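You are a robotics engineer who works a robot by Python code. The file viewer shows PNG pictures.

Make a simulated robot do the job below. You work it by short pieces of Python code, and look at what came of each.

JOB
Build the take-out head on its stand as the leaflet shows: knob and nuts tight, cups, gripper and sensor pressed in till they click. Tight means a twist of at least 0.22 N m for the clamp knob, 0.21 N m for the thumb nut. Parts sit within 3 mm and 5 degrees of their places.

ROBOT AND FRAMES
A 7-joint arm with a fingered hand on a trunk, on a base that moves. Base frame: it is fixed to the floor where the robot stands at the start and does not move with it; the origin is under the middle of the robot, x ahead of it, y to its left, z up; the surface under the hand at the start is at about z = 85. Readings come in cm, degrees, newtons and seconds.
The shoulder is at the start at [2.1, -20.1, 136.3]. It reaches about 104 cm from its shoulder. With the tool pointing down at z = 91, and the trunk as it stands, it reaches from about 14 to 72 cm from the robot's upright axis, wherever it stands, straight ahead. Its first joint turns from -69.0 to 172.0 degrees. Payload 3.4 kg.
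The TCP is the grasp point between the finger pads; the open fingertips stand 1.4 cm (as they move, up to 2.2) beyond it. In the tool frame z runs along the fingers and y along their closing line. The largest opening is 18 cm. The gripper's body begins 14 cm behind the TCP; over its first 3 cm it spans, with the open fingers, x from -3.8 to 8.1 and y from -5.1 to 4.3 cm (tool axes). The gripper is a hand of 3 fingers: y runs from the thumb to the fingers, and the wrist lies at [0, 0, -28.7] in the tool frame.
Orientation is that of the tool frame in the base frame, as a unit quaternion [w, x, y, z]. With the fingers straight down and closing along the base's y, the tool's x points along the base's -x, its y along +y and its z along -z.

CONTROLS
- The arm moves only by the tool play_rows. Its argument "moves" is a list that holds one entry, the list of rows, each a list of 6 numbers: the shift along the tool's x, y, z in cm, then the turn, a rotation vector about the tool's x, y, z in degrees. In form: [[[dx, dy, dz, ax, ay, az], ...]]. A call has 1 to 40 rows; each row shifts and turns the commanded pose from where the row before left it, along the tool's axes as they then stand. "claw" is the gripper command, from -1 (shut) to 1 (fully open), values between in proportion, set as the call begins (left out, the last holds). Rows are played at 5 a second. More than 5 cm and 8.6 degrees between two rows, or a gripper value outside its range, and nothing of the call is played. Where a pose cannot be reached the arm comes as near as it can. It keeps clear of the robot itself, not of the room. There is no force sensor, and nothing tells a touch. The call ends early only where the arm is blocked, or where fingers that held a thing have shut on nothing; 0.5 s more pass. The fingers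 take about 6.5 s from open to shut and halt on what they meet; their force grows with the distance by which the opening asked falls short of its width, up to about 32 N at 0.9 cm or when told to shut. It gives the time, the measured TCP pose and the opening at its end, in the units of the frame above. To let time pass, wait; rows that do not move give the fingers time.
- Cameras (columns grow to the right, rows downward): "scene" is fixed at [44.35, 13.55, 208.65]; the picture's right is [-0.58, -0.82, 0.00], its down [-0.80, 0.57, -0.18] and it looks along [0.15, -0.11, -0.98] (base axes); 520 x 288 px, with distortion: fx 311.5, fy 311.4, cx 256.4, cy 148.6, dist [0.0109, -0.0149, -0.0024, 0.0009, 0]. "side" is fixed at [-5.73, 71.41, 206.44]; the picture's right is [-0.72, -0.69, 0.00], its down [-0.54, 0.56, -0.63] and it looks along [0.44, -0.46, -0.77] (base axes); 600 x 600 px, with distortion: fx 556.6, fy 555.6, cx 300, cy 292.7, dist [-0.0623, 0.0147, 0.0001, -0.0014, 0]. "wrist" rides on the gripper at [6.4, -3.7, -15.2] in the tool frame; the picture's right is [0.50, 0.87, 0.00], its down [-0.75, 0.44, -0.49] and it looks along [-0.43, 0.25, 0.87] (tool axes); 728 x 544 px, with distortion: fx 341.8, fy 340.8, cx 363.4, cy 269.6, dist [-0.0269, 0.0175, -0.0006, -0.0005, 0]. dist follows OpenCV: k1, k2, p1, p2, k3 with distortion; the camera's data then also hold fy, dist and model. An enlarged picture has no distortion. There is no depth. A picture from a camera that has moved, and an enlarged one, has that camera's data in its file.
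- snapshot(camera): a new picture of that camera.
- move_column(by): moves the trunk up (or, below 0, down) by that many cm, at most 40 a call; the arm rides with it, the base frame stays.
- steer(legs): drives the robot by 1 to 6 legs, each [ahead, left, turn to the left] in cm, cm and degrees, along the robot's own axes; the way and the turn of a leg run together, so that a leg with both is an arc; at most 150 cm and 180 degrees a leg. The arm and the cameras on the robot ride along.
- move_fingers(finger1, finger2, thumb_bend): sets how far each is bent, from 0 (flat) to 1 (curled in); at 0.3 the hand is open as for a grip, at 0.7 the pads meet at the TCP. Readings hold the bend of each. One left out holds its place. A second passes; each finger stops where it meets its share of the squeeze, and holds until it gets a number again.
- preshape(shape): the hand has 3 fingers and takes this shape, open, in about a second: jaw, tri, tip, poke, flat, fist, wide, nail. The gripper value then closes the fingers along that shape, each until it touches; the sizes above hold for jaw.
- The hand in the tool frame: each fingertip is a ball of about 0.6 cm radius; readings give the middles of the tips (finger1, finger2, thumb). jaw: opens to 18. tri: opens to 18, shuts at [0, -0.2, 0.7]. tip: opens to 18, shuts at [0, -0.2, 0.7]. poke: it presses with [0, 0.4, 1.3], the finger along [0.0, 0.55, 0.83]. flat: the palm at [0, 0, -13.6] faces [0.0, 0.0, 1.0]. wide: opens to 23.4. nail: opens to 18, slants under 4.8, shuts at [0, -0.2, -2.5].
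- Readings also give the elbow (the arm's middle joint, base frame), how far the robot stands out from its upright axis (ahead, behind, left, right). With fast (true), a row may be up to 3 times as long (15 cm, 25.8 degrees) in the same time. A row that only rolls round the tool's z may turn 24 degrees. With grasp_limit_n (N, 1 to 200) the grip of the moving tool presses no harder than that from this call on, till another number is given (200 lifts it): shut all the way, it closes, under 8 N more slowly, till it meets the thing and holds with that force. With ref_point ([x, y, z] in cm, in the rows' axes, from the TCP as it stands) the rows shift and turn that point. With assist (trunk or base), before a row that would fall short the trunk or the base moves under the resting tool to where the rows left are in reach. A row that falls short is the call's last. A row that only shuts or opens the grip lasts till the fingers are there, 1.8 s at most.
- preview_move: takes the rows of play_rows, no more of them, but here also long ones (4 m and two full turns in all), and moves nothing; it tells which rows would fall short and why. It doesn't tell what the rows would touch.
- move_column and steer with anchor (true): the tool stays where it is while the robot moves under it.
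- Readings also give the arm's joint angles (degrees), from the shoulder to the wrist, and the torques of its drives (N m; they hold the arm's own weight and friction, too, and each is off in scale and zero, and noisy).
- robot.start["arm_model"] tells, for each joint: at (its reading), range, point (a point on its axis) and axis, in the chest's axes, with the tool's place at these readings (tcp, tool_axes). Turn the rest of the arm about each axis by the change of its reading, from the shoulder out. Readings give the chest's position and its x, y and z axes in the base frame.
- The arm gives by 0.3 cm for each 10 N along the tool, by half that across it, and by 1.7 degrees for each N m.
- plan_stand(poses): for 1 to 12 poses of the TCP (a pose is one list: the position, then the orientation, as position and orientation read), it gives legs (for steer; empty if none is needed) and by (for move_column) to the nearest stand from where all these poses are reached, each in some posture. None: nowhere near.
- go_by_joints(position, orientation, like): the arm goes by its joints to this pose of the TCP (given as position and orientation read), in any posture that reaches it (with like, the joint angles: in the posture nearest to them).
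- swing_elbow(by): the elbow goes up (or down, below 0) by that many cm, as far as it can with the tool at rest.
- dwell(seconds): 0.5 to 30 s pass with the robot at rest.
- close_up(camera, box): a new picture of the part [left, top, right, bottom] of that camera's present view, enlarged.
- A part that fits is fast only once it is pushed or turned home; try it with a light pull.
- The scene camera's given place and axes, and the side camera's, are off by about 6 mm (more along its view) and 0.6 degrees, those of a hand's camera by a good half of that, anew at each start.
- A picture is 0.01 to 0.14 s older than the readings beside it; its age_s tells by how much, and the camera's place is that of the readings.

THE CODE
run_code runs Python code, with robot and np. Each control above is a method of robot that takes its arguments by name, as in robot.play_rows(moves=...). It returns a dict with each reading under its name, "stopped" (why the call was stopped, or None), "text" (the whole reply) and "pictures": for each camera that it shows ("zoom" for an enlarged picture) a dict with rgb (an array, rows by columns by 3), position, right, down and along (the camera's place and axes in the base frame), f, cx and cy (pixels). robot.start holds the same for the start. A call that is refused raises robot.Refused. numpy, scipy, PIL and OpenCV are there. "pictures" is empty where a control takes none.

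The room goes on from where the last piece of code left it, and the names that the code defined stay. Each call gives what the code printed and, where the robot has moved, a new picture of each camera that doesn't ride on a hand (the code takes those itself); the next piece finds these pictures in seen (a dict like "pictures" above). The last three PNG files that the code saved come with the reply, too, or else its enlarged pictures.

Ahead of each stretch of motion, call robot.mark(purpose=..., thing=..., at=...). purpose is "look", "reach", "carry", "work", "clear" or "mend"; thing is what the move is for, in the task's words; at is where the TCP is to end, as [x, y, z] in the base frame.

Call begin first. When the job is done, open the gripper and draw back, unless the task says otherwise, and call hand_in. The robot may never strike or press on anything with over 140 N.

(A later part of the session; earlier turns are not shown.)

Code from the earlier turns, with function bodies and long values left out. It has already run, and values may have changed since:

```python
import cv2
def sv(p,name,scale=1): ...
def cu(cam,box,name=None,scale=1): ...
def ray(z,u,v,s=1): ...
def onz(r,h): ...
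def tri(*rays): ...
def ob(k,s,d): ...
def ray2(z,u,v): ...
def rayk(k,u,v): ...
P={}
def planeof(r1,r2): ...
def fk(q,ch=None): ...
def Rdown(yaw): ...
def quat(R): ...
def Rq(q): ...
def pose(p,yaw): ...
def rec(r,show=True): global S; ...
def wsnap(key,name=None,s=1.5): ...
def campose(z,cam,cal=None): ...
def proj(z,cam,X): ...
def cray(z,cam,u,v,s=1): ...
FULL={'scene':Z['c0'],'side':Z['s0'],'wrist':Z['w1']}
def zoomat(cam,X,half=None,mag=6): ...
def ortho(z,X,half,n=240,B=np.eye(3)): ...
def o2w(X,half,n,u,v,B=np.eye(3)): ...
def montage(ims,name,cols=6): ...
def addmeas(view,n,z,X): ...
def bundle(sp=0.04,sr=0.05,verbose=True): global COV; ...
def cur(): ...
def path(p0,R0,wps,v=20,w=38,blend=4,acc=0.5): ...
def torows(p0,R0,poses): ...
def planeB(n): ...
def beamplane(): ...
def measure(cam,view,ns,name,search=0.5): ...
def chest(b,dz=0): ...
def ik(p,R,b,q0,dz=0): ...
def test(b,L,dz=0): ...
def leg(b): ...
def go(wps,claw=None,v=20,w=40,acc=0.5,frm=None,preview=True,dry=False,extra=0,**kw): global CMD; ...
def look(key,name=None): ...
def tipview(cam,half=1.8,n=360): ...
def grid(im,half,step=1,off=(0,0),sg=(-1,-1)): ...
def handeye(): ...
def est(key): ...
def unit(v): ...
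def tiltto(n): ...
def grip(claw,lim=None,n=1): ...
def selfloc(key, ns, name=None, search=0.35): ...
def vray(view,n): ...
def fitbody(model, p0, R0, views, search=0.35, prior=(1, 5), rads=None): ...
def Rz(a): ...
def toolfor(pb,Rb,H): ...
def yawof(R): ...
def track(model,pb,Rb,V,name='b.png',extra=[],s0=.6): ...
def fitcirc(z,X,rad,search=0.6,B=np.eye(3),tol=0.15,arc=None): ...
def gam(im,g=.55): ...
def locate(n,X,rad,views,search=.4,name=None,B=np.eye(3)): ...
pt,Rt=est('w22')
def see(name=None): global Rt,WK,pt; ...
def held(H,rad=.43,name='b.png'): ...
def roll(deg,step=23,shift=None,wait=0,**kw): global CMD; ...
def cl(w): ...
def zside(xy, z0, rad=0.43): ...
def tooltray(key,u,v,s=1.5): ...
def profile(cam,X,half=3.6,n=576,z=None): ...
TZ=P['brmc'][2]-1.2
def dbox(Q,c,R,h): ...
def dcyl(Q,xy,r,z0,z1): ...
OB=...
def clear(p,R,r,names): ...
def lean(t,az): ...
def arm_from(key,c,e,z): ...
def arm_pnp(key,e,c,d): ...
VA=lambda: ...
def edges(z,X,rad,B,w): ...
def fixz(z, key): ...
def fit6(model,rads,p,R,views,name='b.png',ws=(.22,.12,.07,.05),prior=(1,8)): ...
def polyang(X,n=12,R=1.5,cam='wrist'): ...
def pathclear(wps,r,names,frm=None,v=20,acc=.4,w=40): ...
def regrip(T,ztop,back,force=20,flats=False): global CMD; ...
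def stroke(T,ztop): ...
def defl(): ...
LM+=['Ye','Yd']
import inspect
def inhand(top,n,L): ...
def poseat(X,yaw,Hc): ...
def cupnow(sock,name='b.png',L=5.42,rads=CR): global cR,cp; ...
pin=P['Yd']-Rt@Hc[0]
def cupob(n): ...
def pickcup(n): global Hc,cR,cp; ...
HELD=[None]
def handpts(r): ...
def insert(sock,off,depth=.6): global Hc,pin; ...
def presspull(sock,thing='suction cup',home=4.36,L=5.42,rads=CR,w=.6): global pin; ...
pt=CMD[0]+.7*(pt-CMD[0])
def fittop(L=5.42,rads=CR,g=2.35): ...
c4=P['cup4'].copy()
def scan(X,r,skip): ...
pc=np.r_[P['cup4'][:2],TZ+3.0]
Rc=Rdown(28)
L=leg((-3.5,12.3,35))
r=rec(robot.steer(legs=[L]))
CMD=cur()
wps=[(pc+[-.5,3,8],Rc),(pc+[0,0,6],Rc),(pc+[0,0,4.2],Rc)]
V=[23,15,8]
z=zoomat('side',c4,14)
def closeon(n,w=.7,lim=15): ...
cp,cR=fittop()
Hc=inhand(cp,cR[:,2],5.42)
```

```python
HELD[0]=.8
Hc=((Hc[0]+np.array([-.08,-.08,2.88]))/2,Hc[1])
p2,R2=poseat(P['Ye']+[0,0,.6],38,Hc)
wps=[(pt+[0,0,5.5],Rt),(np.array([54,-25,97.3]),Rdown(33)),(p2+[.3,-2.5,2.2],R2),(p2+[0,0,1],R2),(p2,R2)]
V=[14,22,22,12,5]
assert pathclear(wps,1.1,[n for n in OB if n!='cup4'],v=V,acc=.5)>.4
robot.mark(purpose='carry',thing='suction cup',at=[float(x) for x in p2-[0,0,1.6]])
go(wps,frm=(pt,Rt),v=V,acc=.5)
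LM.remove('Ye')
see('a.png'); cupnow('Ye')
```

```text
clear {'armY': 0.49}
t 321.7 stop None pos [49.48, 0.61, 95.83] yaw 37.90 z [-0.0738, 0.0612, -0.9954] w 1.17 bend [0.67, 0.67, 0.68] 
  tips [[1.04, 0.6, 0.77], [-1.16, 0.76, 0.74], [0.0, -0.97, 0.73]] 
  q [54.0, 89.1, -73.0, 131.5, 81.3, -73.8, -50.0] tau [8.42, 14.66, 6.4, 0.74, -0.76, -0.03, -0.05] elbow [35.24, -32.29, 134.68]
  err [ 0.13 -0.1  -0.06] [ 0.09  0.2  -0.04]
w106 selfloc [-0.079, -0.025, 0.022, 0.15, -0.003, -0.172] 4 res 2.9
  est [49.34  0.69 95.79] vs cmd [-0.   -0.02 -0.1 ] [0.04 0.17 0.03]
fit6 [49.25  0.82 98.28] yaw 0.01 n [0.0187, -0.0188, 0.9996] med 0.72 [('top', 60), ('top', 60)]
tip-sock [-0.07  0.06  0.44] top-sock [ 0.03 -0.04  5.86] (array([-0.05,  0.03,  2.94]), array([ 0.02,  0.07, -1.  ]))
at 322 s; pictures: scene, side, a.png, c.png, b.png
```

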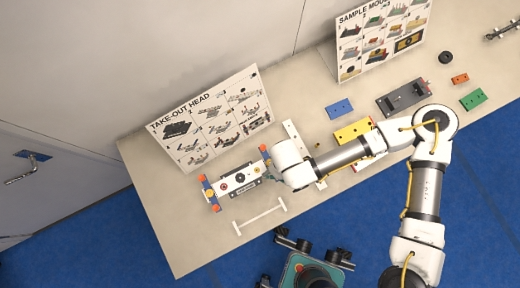

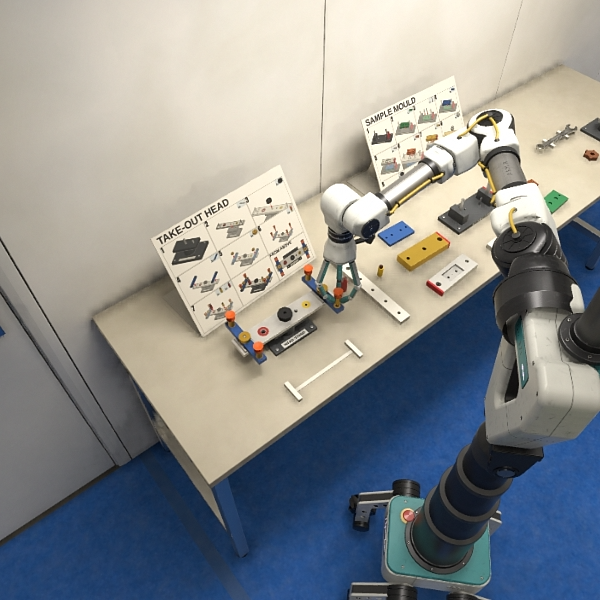

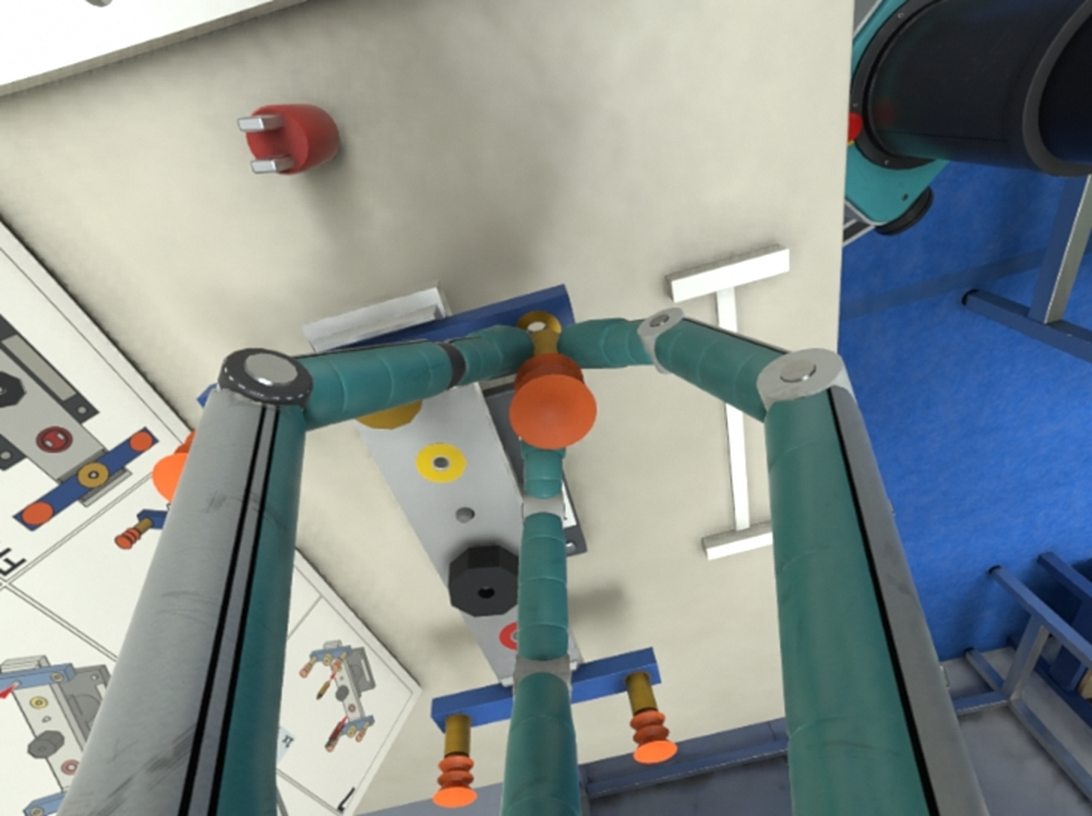

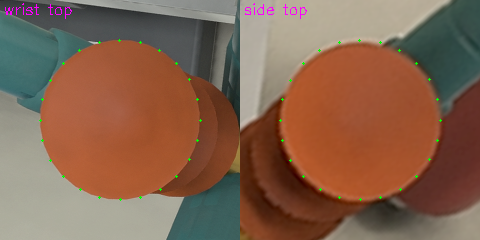

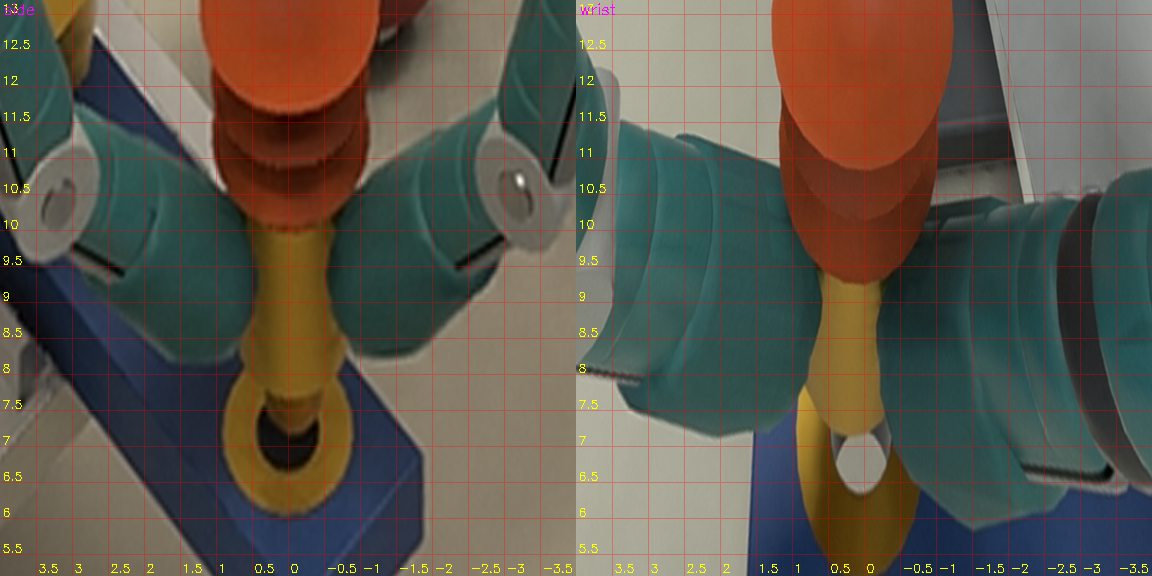

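```python
insert('Ye',[-.08,.04,.44]); cupnow('Ye')
assert cp[2]-P['Ye'][2]<5.05 and np.linalg.norm((cp-P['Ye'])[:2])<.33
presspull('Ye')
```

```text
t 323.1 stop None pos [49.69, 0.59, 94.81] yaw 37.79 z [-0.0763, 0.0625, -0.9951] w 1.18 bend [0.67, 0.67, 0.68] 
  tips [[1.15, 0.68, 0.75], [-1.16, 0.76, 0.74], [0.0, -0.97, 0.73]] 
  q [53.2, 88.6, -73.5, 130.6, 80.5, -72.8, -50.3] tau [8.53, 16.16, 6.06, 0.63, -1.12, 0.08, -0.12] elbow [35.17, -32.0, 134.17]
  err [ 0.27 -0.06  0.06] [ 0.12  0.18 -0.18]
w107 selfloc [0.015, 0.091, 0.025, 0.026, -0.014, -0.099] 3 res 2.0
  est [49.57  0.62 94.89] vs cmd [ 0.14 -0.03  0.14] [0.03 0.05 0.02]
fit6 [49.53  0.76 97.36] yaw 0.05 n [0.0394, -0.0235, 0.9989] med 0.57 [('top', 60), ('top', 58)]
tip-sock [ 0.09  0.02 -0.48] top-sock [ 0.31 -0.11  4.94] (array([-0.03,  0.08,  2.97]), array([ 0.  ,  0.05, -1.  ]))
t 324.9 stop None pos [49.58, 0.65, 94.09] yaw 37.80 z [-0.07, 0.0626, -0.9956] w 1.38 bend [0.68, 0.68, 0.68] 
  tips [[0.93, 0.66, 0.62], [-1.02, 0.81, 0.65], [-0.03, -0.84, 0.68]] 
  q [52.3, 88.3, -74.0, 130.3, 79.2, -71.7, -50.1] tau [6.67, 14.02, 4.52, 0.58, -0.5, 0.2, -0.01] elbow [35.18, -31.91, 133.91]
  err [ 0.29 -0.05  0.49] [ 0.13 -0.19 -0.19]
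w108 selfloc [0.018, -0.014, -0.02, 0.043, 0.002, -0.138] 3 res 2.3
  est [49.48  0.62 94.09] vs cmd [ 0.19 -0.08  0.49] [ 0.02 -0.25 -0.04]
fit6 [49.25  0.86 96.71] yaw -0.00 n [-0.0054, 0.0003, 1.0] med 0.54 [('top', 59), ('top', 58)]
tip-sock [ 0.05 -0.   -1.13] top-sock [ 0.02 -0.    4.29] (array([-0.04,  0.06,  2.82]), array([ 0.02,  0.09, -1.  ]))
dtau [-1.86 -2.14 -1.54 -0.05  0.62  0.12  0.11]
t 326.4 stop None pos [49.48, 0.57, 94.48] yaw 37.79 z [-0.0732, 0.0594, -0.9956] w 1.27 bend [0.68, 0.68, 0.68] 
  tips [[0.93, 0.66, 0.62], [-1.02, 0.81, 0.65], [0.05, -0.86, 0.52]] 
  q [52.6, 88.6, -73.6, 130.8, 79.8, -72.3, -49.9] tau [9.19, 14.7, 6.08, 1.01, -0.54, -0.07, -0.02] elbow [35.22, -32.06, 134.29]
  err [ 0.19 -0.13  0.05] [-0.06 -0.01 -0.18]
w109 selfloc [0.059, 0.052, 0.024, 0.039, 0.012, -0.233] 3 res 3.9
  est [49.41  0.58 94.57] vs cmd [ 0.13 -0.12  0.14] [-0.1  -0.03 -0.05]
fit6 [49.26  0.81 97.08] yaw 0.96 n [0.0038, -0.0049, 1.0] med 0.46 [('top', 58), ('top', 57)]
tip-sock [ 0.01 -0.03 -0.76] top-sock [ 0.03 -0.06  4.66] (array([-0.08,  0.04,  2.93]), array([ 0.02,  0.08, -1.  ]))
dtau [ 0.66 -1.46  0.02  0.38  0.58 -0.15  0.1 ] rise 0.36873595446245133
at 326 s; pictures: scene, side, a.png, c.png, b.png
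```

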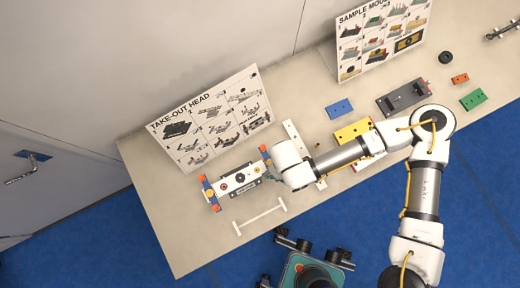

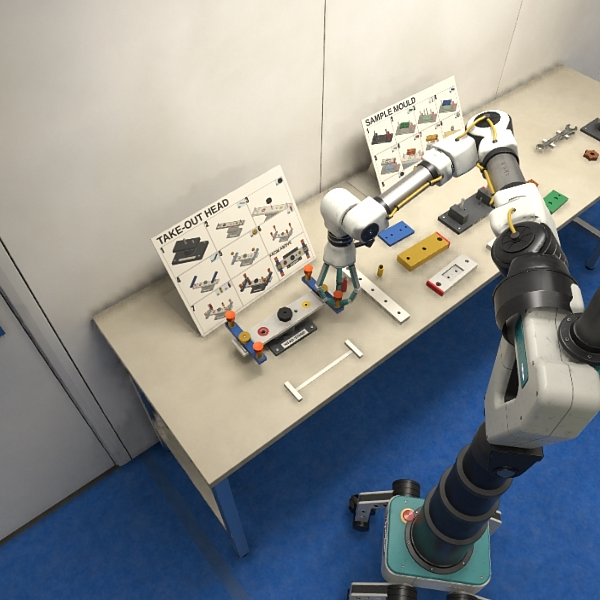

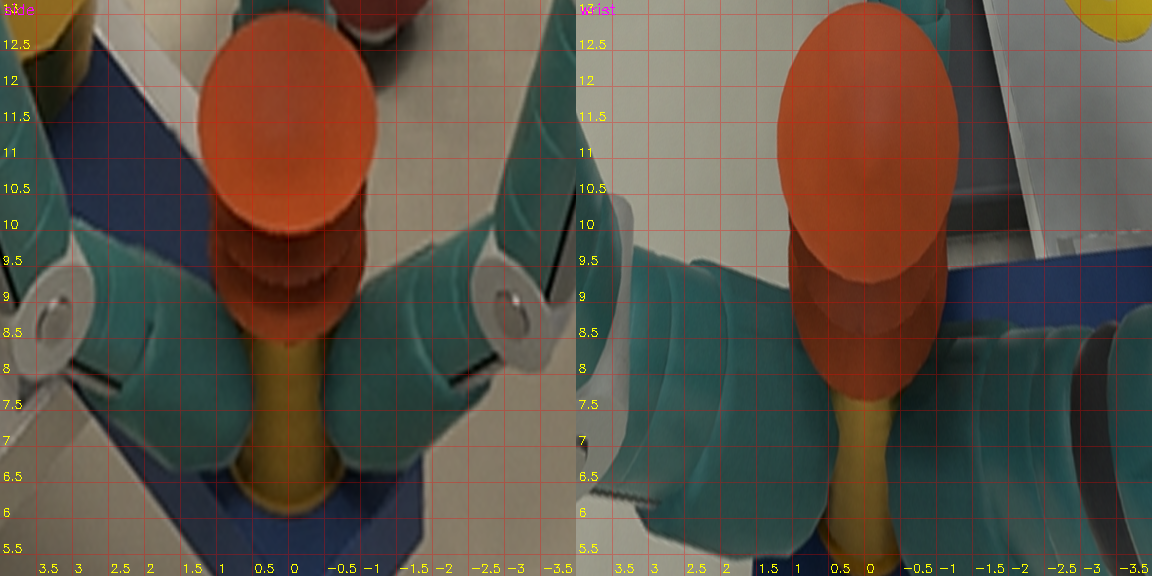

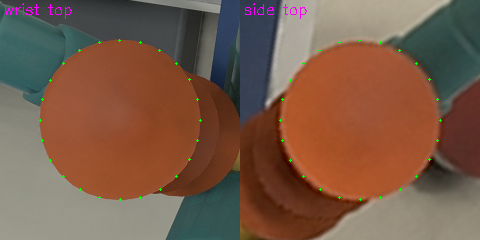

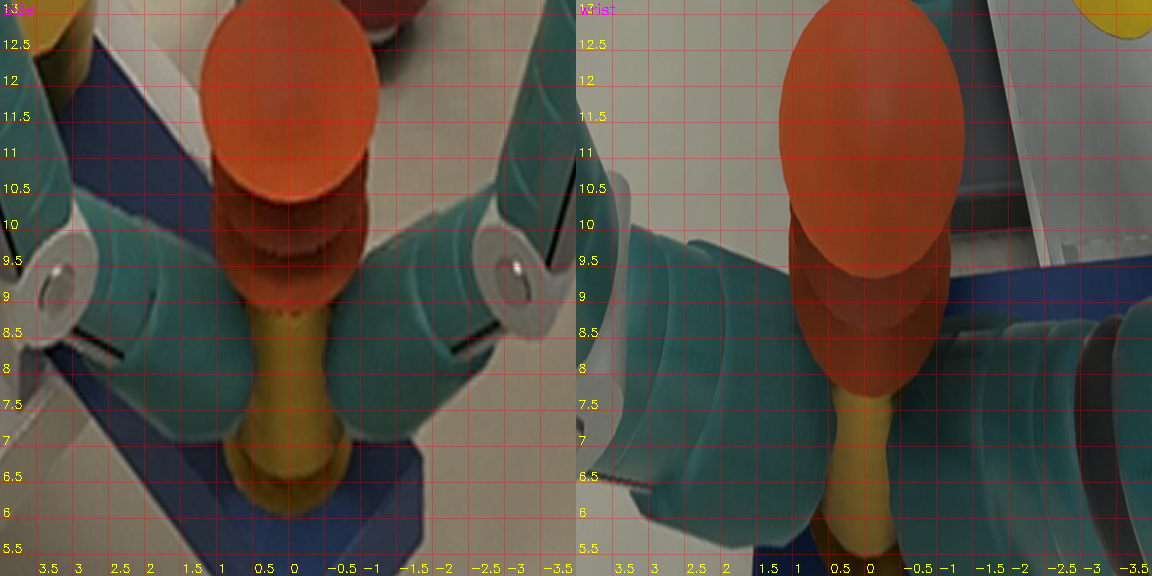

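```python
robot.mark(purpose='work',thing='suction cup',at=[float(x) for x in pin-[0,0,1.0]])
Hc=inhand(cp,cR[:,2],5.42)
go([(CMD[0]+[0,0,1.25],CMD[1])],v=3,acc=.2)
see(); cupnow('Ye')
```

```text
t 327.6 stop None pos [49.47, 0.5, 95.74] yaw 37.79 z [-0.0732, 0.0594, -0.9956] w 1.28 bend [0.68, 0.68, 0.68] 
  tips [[0.93, 0.66, 0.62], [-1.02, 0.81, 0.65], [0.05, -0.86, 0.52]] 
  q [53.4, 89.3, -72.4, 131.5, 81.4, -73.7, -50.2] tau [9.2, 15.84, 6.38, 1.21, -0.75, -0.06, -0.08] elbow [34.82, -32.2, 134.36]
  err [ 0.18 -0.2   0.06] [-0.06 -0.01 -0.18]
w110 selfloc [0.008, 0.014, -0.03, 0.039, 0.024, -0.137] 4 res 2.3
  est [49.43  0.56 95.79] vs cmd [ 0.14 -0.15  0.11] [-0.02  0.02  0.02]
fit6 [49.3   0.74 98.34] yaw -0.01 n [0.0145, -0.0171, 0.9997] med 0.68 [('top', 60), ('top', 50)]
tip-sock [-0.01 -0.03  0.49] top-sock [ 0.07 -0.13  5.91] (array([-0.07,  0.08,  2.89]), array([ 0.02,  0.07, -1.  ]))
at 328 s; pictures: scene, side, c.png, b.png
```

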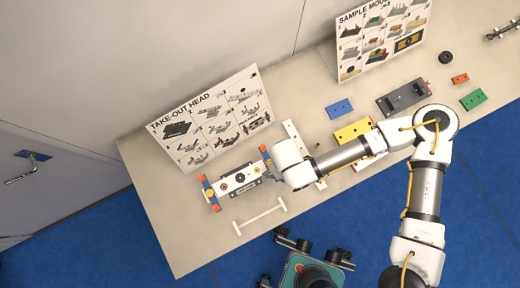

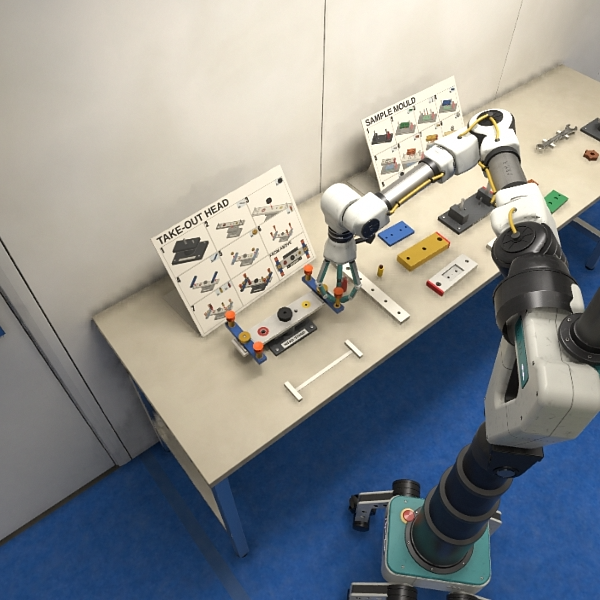

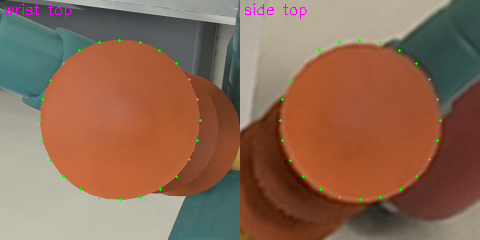

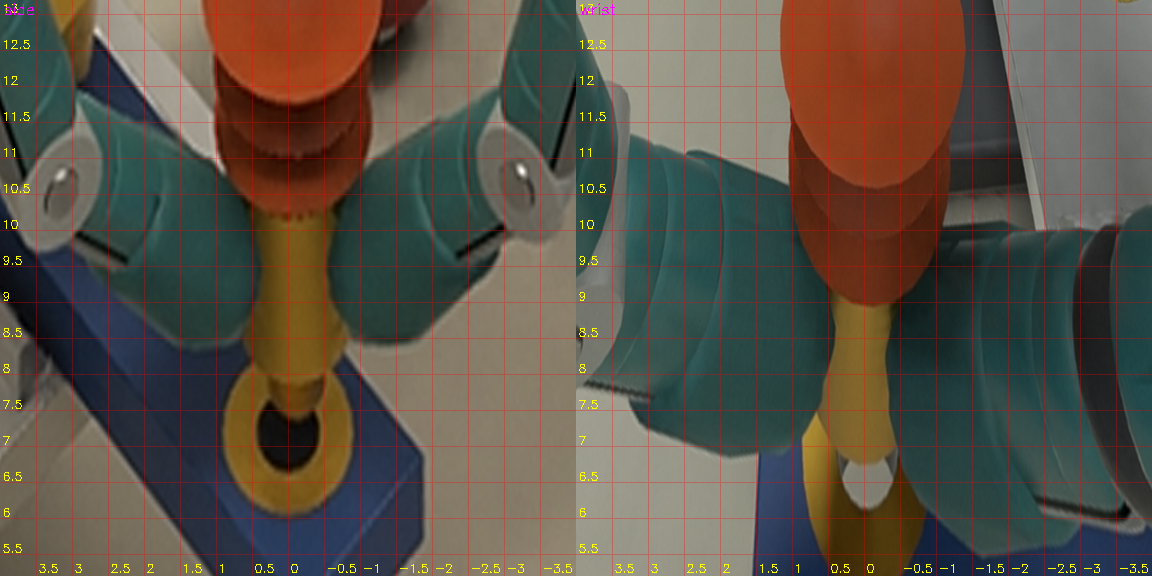

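```python
ph=CMD[0]+[0,.07,-(cp[2]-96.71)]; off0=pt[2]-CMD[0][2]
go([(ph+[0,0,1.3],CMD[1]),(ph-[0,0,.8],CMD[1])],v=1.6,acc=.2)
see(); cupnow('Ye'); print('deflection',pt[2]-CMD[0][2]-off0)
```

```text
t 329.9 stop None pos [49.56, 0.74, 94.06] yaw 37.81 z [-0.0681, 0.0632, -0.9957] w 1.33 bend [0.68, 0.68, 0.68] 
  tips [[0.99, 0.55, 0.63], [-1.02, 0.81, 0.65], [-0.07, -0.8, 0.64]] 
  q [51.6, 88.0, -73.5, 130.1, 79.0, -71.7, -50.1] tau [4.52, 11.57, 2.93, 0.06, -0.23, 0.56, -0.08] elbow [35.4, -31.84, 133.84]
  err [ 0.27 -0.03  0.8 ] [ 0.16 -0.29 -0.19]
w111 selfloc [-0.051, 0.052, 0.027, 0.055, -0.037, -0.179] 3 res 3.0
  est [49.48  0.66 94.01] vs cmd [ 0.19 -0.11  0.75] [ 0.02 -0.36 -0.03]
fit6 [49.24  0.88 96.7 ] yaw -0.02 n [-0.0051, -0.0004, 1.0] med 0.46 [('top', 59), ('top', 58)]
tip-sock [ 0.05  0.01 -1.14] top-sock [0.02 0.01 4.28] (array([-0.01,  0.05,  2.75]), array([ 0.02,  0.09, -1.  ]))
deflection 0.648069704066728
at 330 s; pictures: scene, side, c.png, b.png
```

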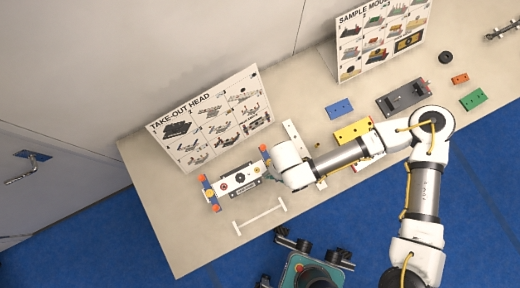

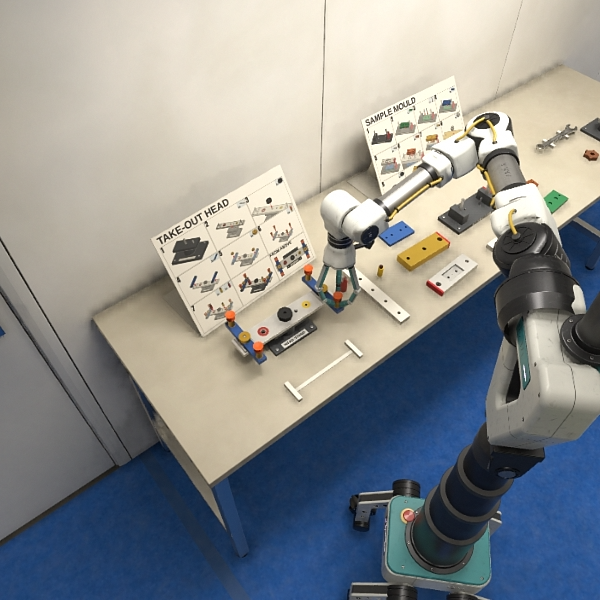

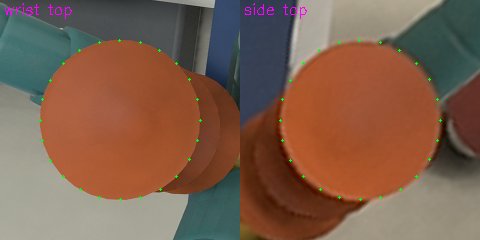

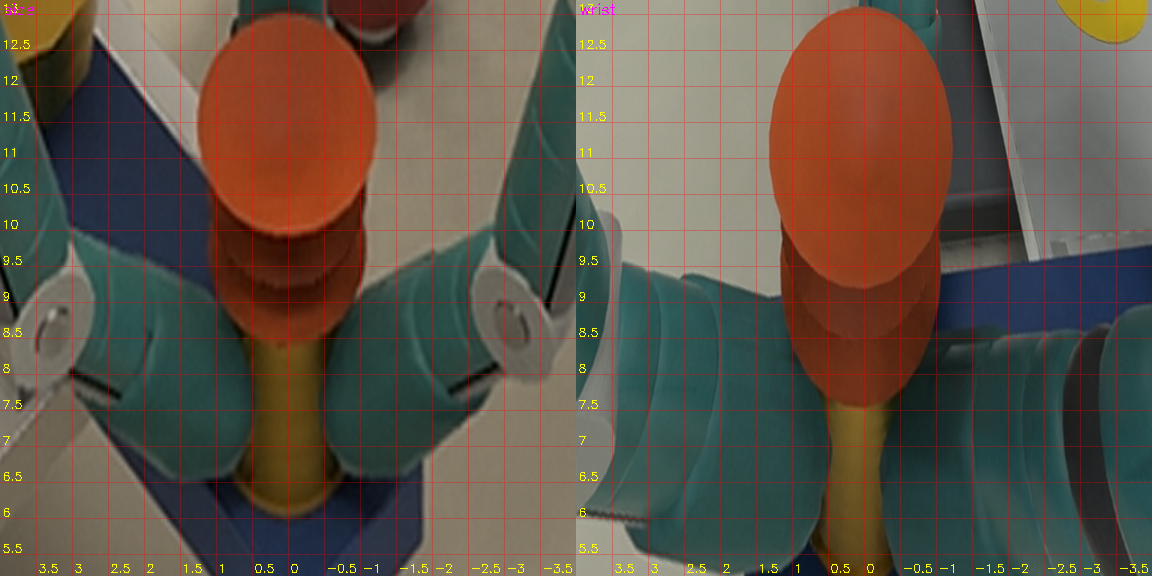

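```python
go([(ph+[0,0,.15],CMD[1])],v=1.2,acc=.4)
see(); cupnow('Ye'); print('deflection',pt[2]-CMD[0][2]-off0)
```

```text
t 331.8 stop None pos [49.45, 0.63, 94.16] yaw 37.93 z [-0.0758, 0.0606, -0.9953] w 1.29 bend [0.68, 0.68, 0.68] 
  tips [[0.99, 0.55, 0.63], [-1.02, 0.81, 0.65], [-0.07, -0.8, 0.64]] 
  q [51.7, 88.2, -73.2, 130.4, 79.4, -72.1, -49.9] tau [10.55, 16.14, 7.42, 1.44, -1.36, 0.36, 0.05] elbow [35.26, -31.78, 133.93]
  err [ 0.16 -0.14 -0.05] [ 0.02  0.14 -0.03]
w112 selfloc [-0.108, -0.025, 0.048, 0.093, -0.049, -0.096] 3 res 1.8
  est [49.45  0.64 94.2 ] vs cmd [ 0.16 -0.13 -0.01] [-0.21 -0.02 -0.04]
fit6 [49.23  0.89 96.72] yaw -0.01 n [-0.0045, 0.0014, 1.0] med 0.49 [('top', 59), ('top', 58)]
tip-sock [ 0.03  0.01 -1.12] top-sock [0.01 0.02 4.3 ] (array([-0.06,  0.05,  2.91]), array([ 0.03,  0.09, -1.  ]))
deflection -0.11673211113871673
at 332 s; pictures: scene, side, c.png, b.png
```

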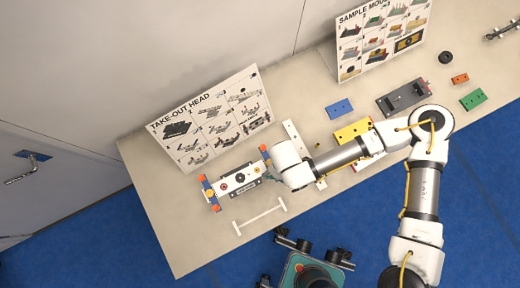

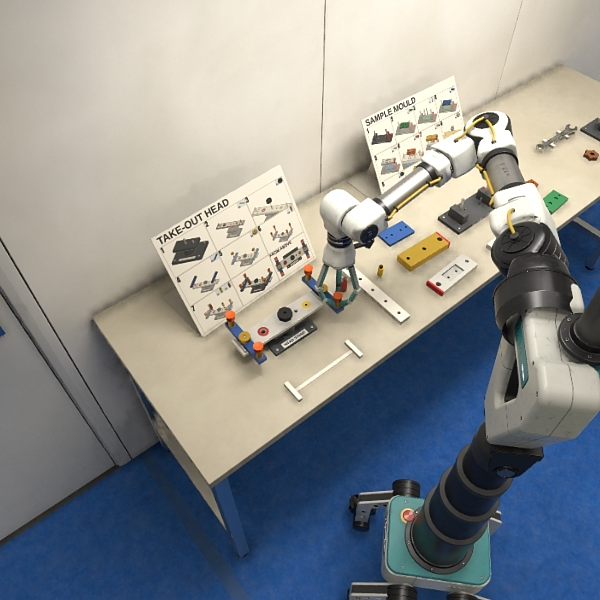

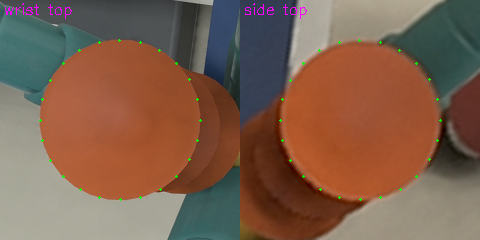

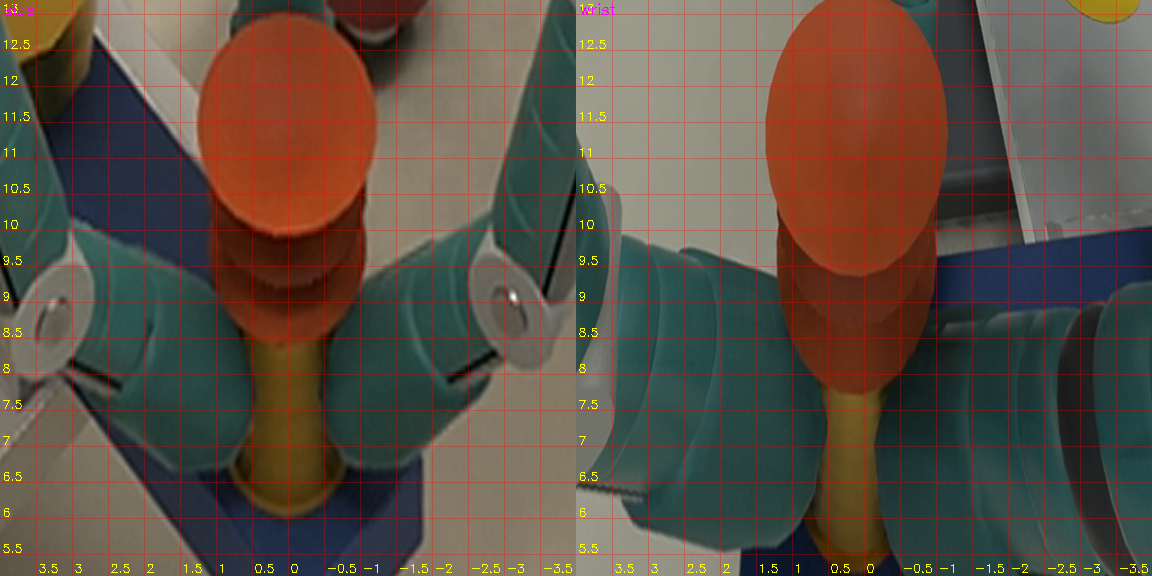

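```python
P['cup4']=cp.copy(); LM.append('cup4'); HELD[0]=None
print(P['grip'],P['jaw1'],P['jaw2'],P['sens'])
cu('side',[270,232,320,282],'a.png',1.6)
G=np.r_[P['grip'][:2],TZ+5.0]
ims=[]
for cam,key in(('wrist',WK),('side','s'),('scene','c')):
    z=zoomat(cam,G,3)
    if z is None: continue
    z=fixz(z,key)
    for h in(5.0,6.6): ims.append(('%s %.1f'%(cam,h),grid(ortho(z,np.r_[G[:2],TZ+h],2,400,np.eye(3)),2,.5,(0,0))))
montage(ims,'b.png',2)
sv(FULL['wrist'],'c.png',1.5)
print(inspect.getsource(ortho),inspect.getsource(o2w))
```

```text
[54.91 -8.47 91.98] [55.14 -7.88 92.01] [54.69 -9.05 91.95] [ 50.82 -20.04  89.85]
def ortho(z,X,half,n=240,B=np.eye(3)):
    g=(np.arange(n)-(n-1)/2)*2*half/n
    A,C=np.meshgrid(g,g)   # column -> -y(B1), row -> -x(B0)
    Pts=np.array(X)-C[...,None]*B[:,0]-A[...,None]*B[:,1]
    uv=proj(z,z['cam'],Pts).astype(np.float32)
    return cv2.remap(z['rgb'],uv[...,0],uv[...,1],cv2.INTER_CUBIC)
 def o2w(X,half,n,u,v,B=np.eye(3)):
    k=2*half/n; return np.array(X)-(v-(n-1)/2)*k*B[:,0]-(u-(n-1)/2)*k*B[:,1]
at 332 s; pictures: a.png, b.png, c.png
```

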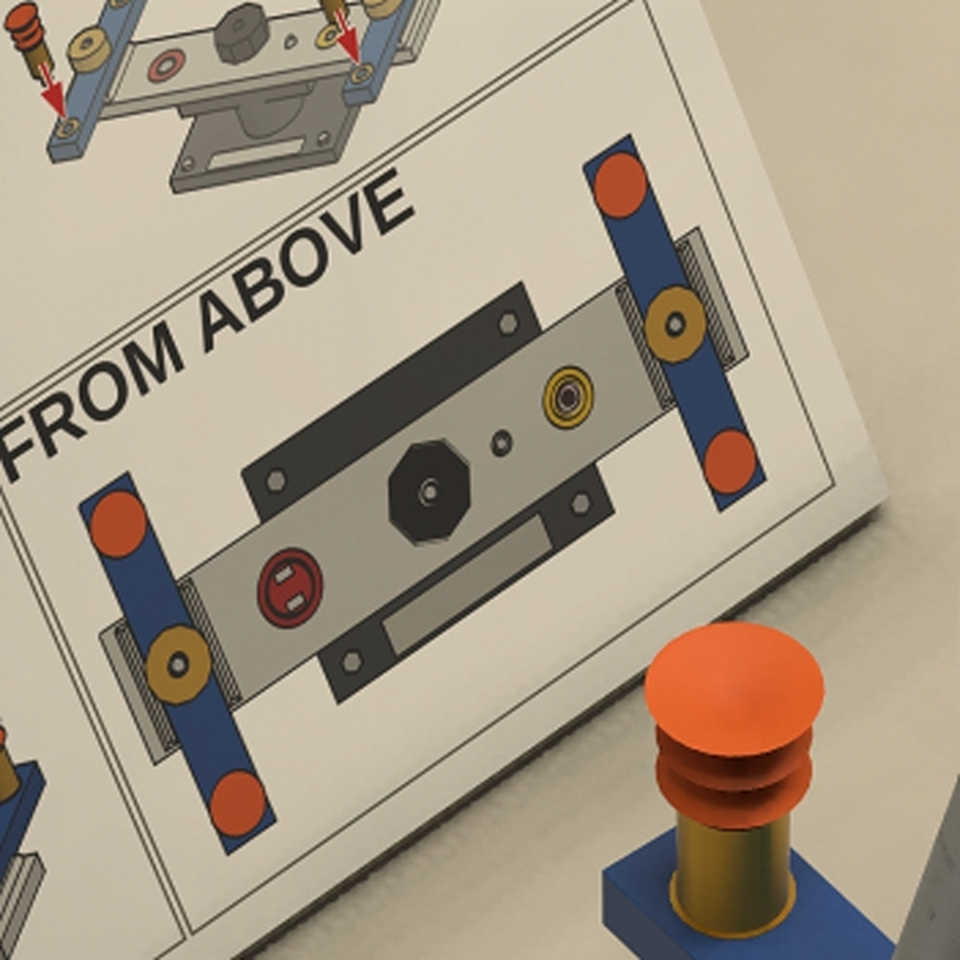

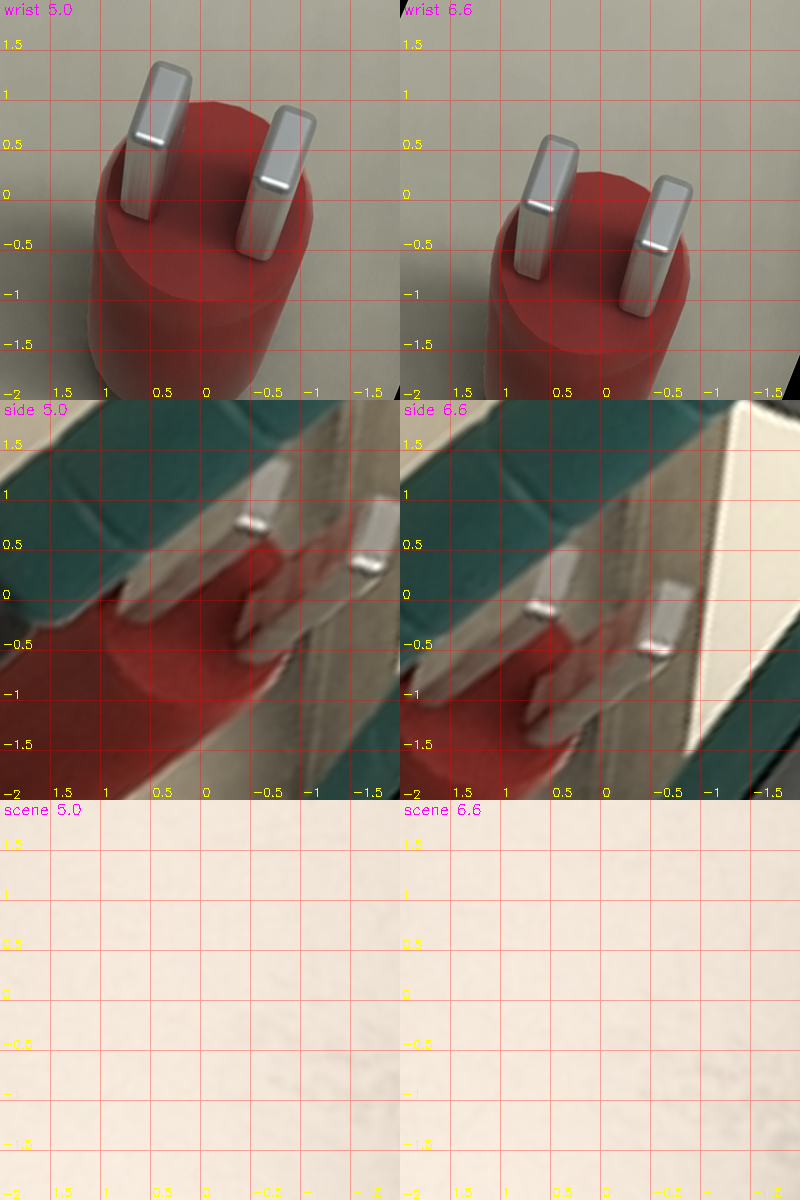

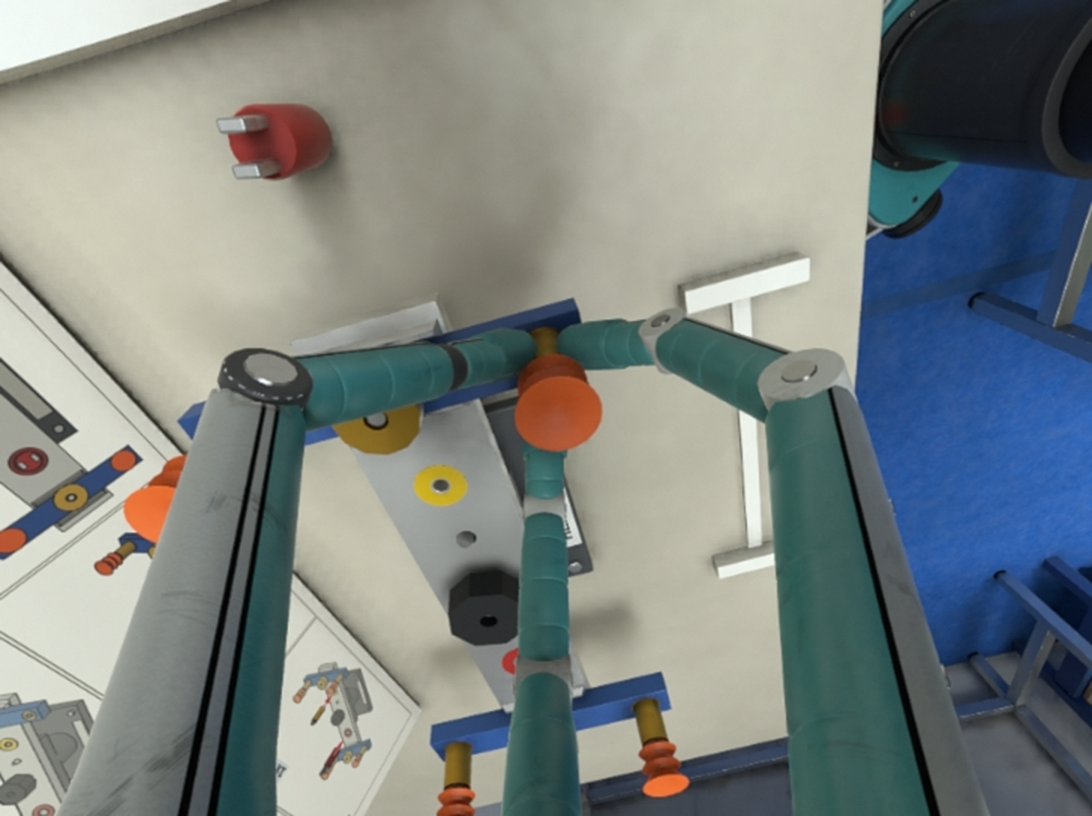

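```python
P['grip']=np.array([54.92,-8.52,91.9])
pc=np.r_[P['grip'][:2],TZ+3.7]; Rc=Rdown(94)
p0,R0=CMD
wps=[(p0+[0,0,5.3],R0),(np.r_[pc[:2],98.6],Rdown(88)),(pc+[0,0,4.6],Rc)]
V=[10,15,8]
assert pathclear(wps,2.8,list(OB),frm=CMD,v=V,acc=.4)>.5
pathclear([(pc,Rc)],2.6,list(OB),frm=(pc+[0,0,4.6],Rc))
go(wps,v=V,acc=.4,dry=True)
robot.mark(purpose='clear',thing='suction cup',at=[float(x) for x in CMD[0]+[0,0,5]])
grip(cl(4.4),n=1)
robot.mark(purpose='reach',thing='gripper',at=[float(x) for x in pc])
go(wps,v=V,acc=.4)
see('a.png')
X,ims=locate('gtop',np.r_[P['grip'][:2],TZ+5],1.0,[('wrist',WK),('side','s')],search=.15,name='b.png')
z=zoomat('side',P['grip'],12); sv(z,'c.png',1.3)
```

```text
clear {'beam': 1.53, 'armY': 0.58, 'nutY': 2.04, 'grip': 1.24, 'cup4': 0.8}
clear {'beam': 1.34, 'armY': 2.41, 'nutY': 2.83, 'grip': 0.82, 'rack': 1.58, 'cup4': 2.54}
15 every row is in reach
fingertips at the last pose, as now bent (base frame): [[54.6, -9.6, 93.0], [54.4, -7.6, 93.0], [55.9, -8.5, 93.0]]
t 333.3 stop None pos [49.54, 0.75, 94.18] yaw 37.93 z [-0.0758, 0.0606, -0.9953] w 4.38 bend [0.6, 0.6, 0.6] 
  tips [[2.57, 1.52, 0.68], [-2.35, 1.43, 0.68], [0.0, -2.74, 0.69]] 
  q [51.9, 88.2, -73.1, 130.4, 79.6, -72.2, -50.0] tau [8.48, 15.35, 5.98, 1.08, -0.8, 0.02, -0.04] elbow [35.26, -31.78, 133.93]
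t 336.7 stop None pos [55.0, -8.44, 93.52] yaw -266.35 z [-0.0002, 0.0057, -1.0] w 4.41 bend [0.6, 0.6, 0.6] 
  tips [[2.57, 1.52, 0.68], [-2.35, 1.43, 0.68], [0.0, -2.74, 0.69]] 
  q [50.8, 95.0, -74.9, 123.7, 78.6, -68.2, -117.2] tau [7.03, 18.26, 5.85, 0.49, -0.95, 0.02, -0.06] elbow [32.53, -34.29, 136.53]
  err [ 0.08  0.08 -0.  ] [ 0.32  0.01 -0.35]
w113 selfloc [-0.047, -0.014, 0.024, 0.01, -0.009, -0.004] 4 res 0.8
  est [54.96 -8.53 93.59] vs cmd [ 0.04 -0.01  0.06] [ 0.2  -0.   -0.28]
rejected w113 gtop 0.9997577868833829 0.008000383046510002
rejected s gtop 1.024437422461034 0.034581829213777976
rejected s gtop 1.0343829152235677 0.03245792576096469
gtop [54.87 -8.48 90.22] one view
at 337 s; pictures: scene, side, a.png, b.png, c.png
```

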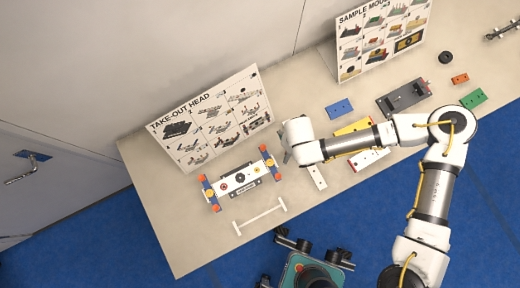

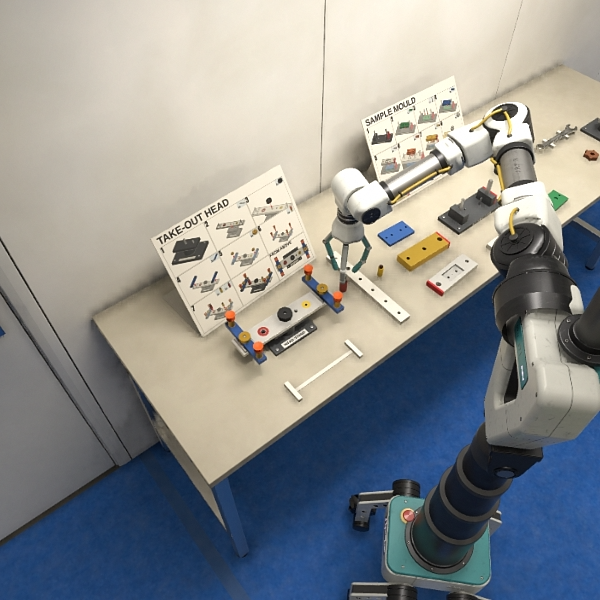

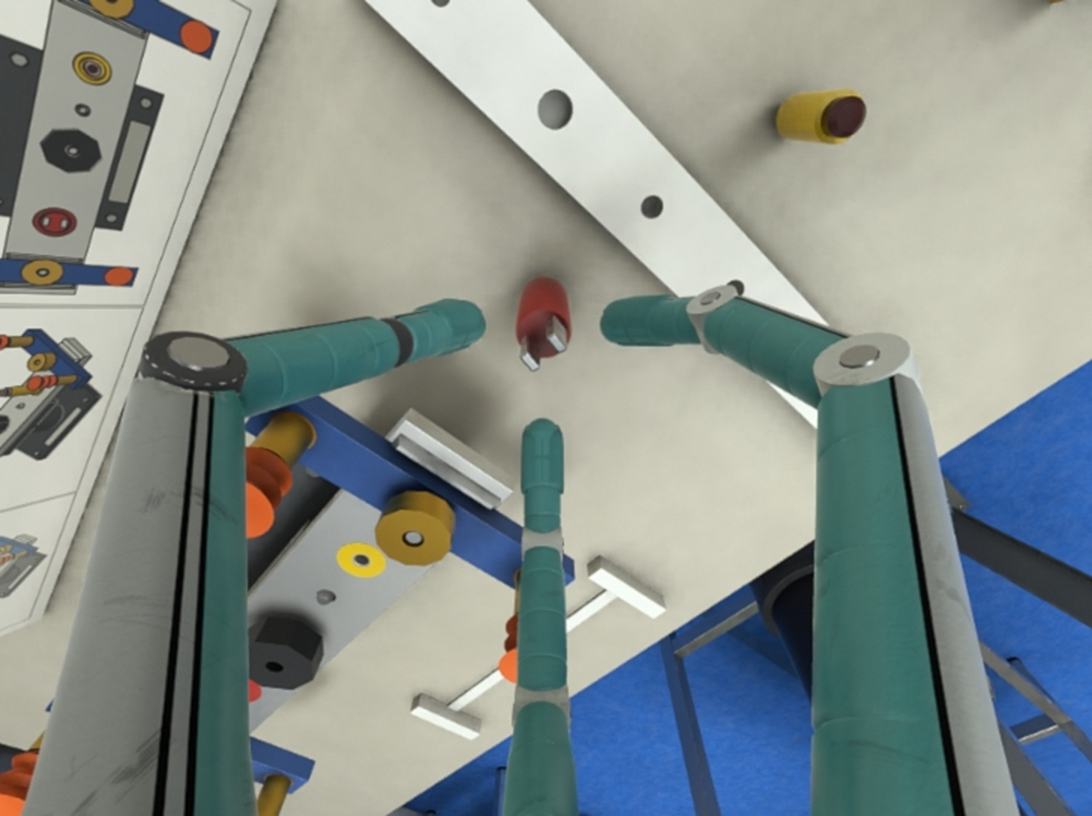

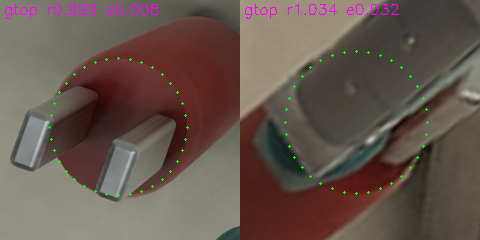

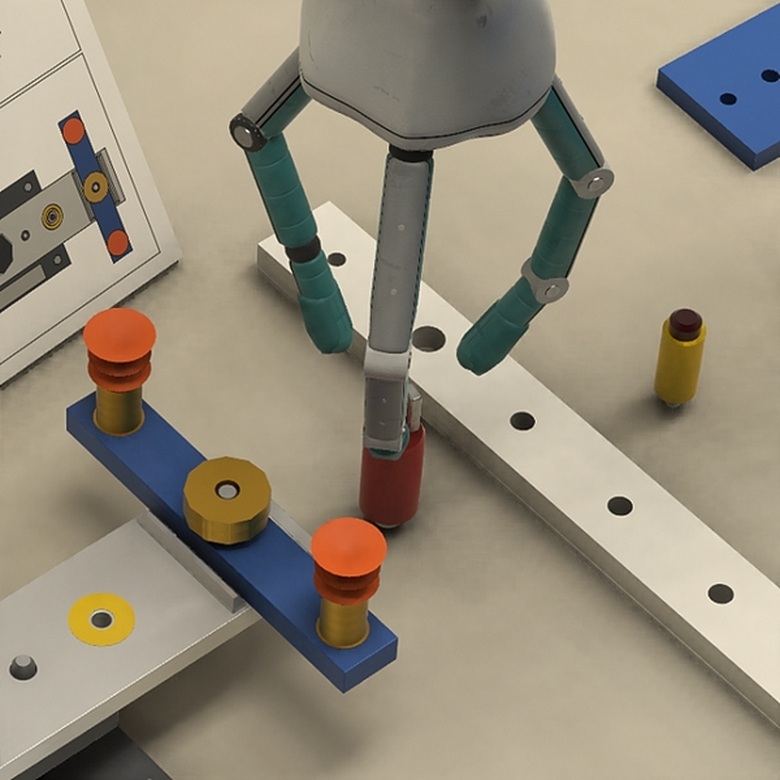

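```python
ims=[]
for cam,key in(('wrist',WK),('side','s')):
    z=fixz(zoomat(cam,P['sens'],2.5),key)
    for h in(4.2,4.6): ims.append(('%s %.1f'%(cam,h),grid(gam(ortho(z,np.r_[P['sens'][:2],TZ+h],1.5,420,np.eye(3)),.6),1.5,.25,(0,0))))
montage(ims,'c.png',2)
P['grip'][:2]=[54.89,-8.5]; pc[:2]=P['grip'][:2]
go([(pc,Rc)],frm=(CMD[0]+.6*(pt-CMD[0]),CMD[1]),v=6,acc=.4,claw=cl(3.9))
see(); assert np.linalg.norm((pt-pc)[:2])<.3
closeon('grip',w=1.3)
ims=[]
for cam,key in(('wrist',WK),('side','s')):
    z=fixz(zoomat(cam,P['grip']-[0,0,1],3),key)
    for h in(5.0,6.6): ims.append(('%s %.1f'%(cam,h),grid(gam(ortho(z,np.r_[P['grip'][:2],TZ+h],2,400,np.eye(3)),.7),2,.5,(0,0))))
    ims.append((cam,cv2.resize(profile(cam,P['grip']-[0,0,3.3],4),(400,400))))
montage(ims,'b.png',3)
```

```text
t 338.4 stop None pos [55.07, -8.51, 89.14] yaw -266.35 z [-0.0002, 0.0057, -1.0] w 3.9 bend [0.62, 0.62, 0.61] 
  tips [[2.2, 1.28, 0.78], [-2.24, 1.3, 0.66], [0.03, -2.55, 0.67]] 
  q [47.2, 92.1, -77.6, 120.6, 74.3, -63.1, -116.1] tau [7.47, 18.08, 5.67, 0.65, -0.91, 0.0, 0.07] elbow [33.63, -33.49, 134.87]
  err [ 0.18 -0.01  0.22] [ 0.32  0.01 -0.35]
w114 selfloc [-0.035, -0.004, 0.024, 0.024, 0.049, 0.086] 4 res 1.4
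  est [55.07 -8.54 89.05] vs cmd [ 0.18 -0.04  0.13] [ 0.23  0.04 -0.34]
t 339.5 stop None pos [55.08, -8.57, 88.93] yaw -266.35 z [-0.0002, 0.0057, -1.0] w 2.19 bend [0.67, 0.67, 0.65] 
  tips [[1.23, 0.68, 0.65], [-1.15, 0.69, 0.53], [-0.03, -1.39, 0.53]] 
  q [47.1, 92.1, -77.7, 120.8, 74.0, -62.9, -115.8] tau [7.66, 19.72, 6.1, 0.82, -0.87, 0.0, -0.01] elbow [33.63, -33.49, 134.87]
w115 selfloc [-0.084, -0.038, -0.088, 0.026, 0.047, 0.047] 5 res 1.9
  est [54.92 -8.49 88.93] vs cmd [0.03 0.01 0.01] [ 0.19  0.02 -0.32]
at 340 s; pictures: scene, side, c.png, a.png, b.png
```

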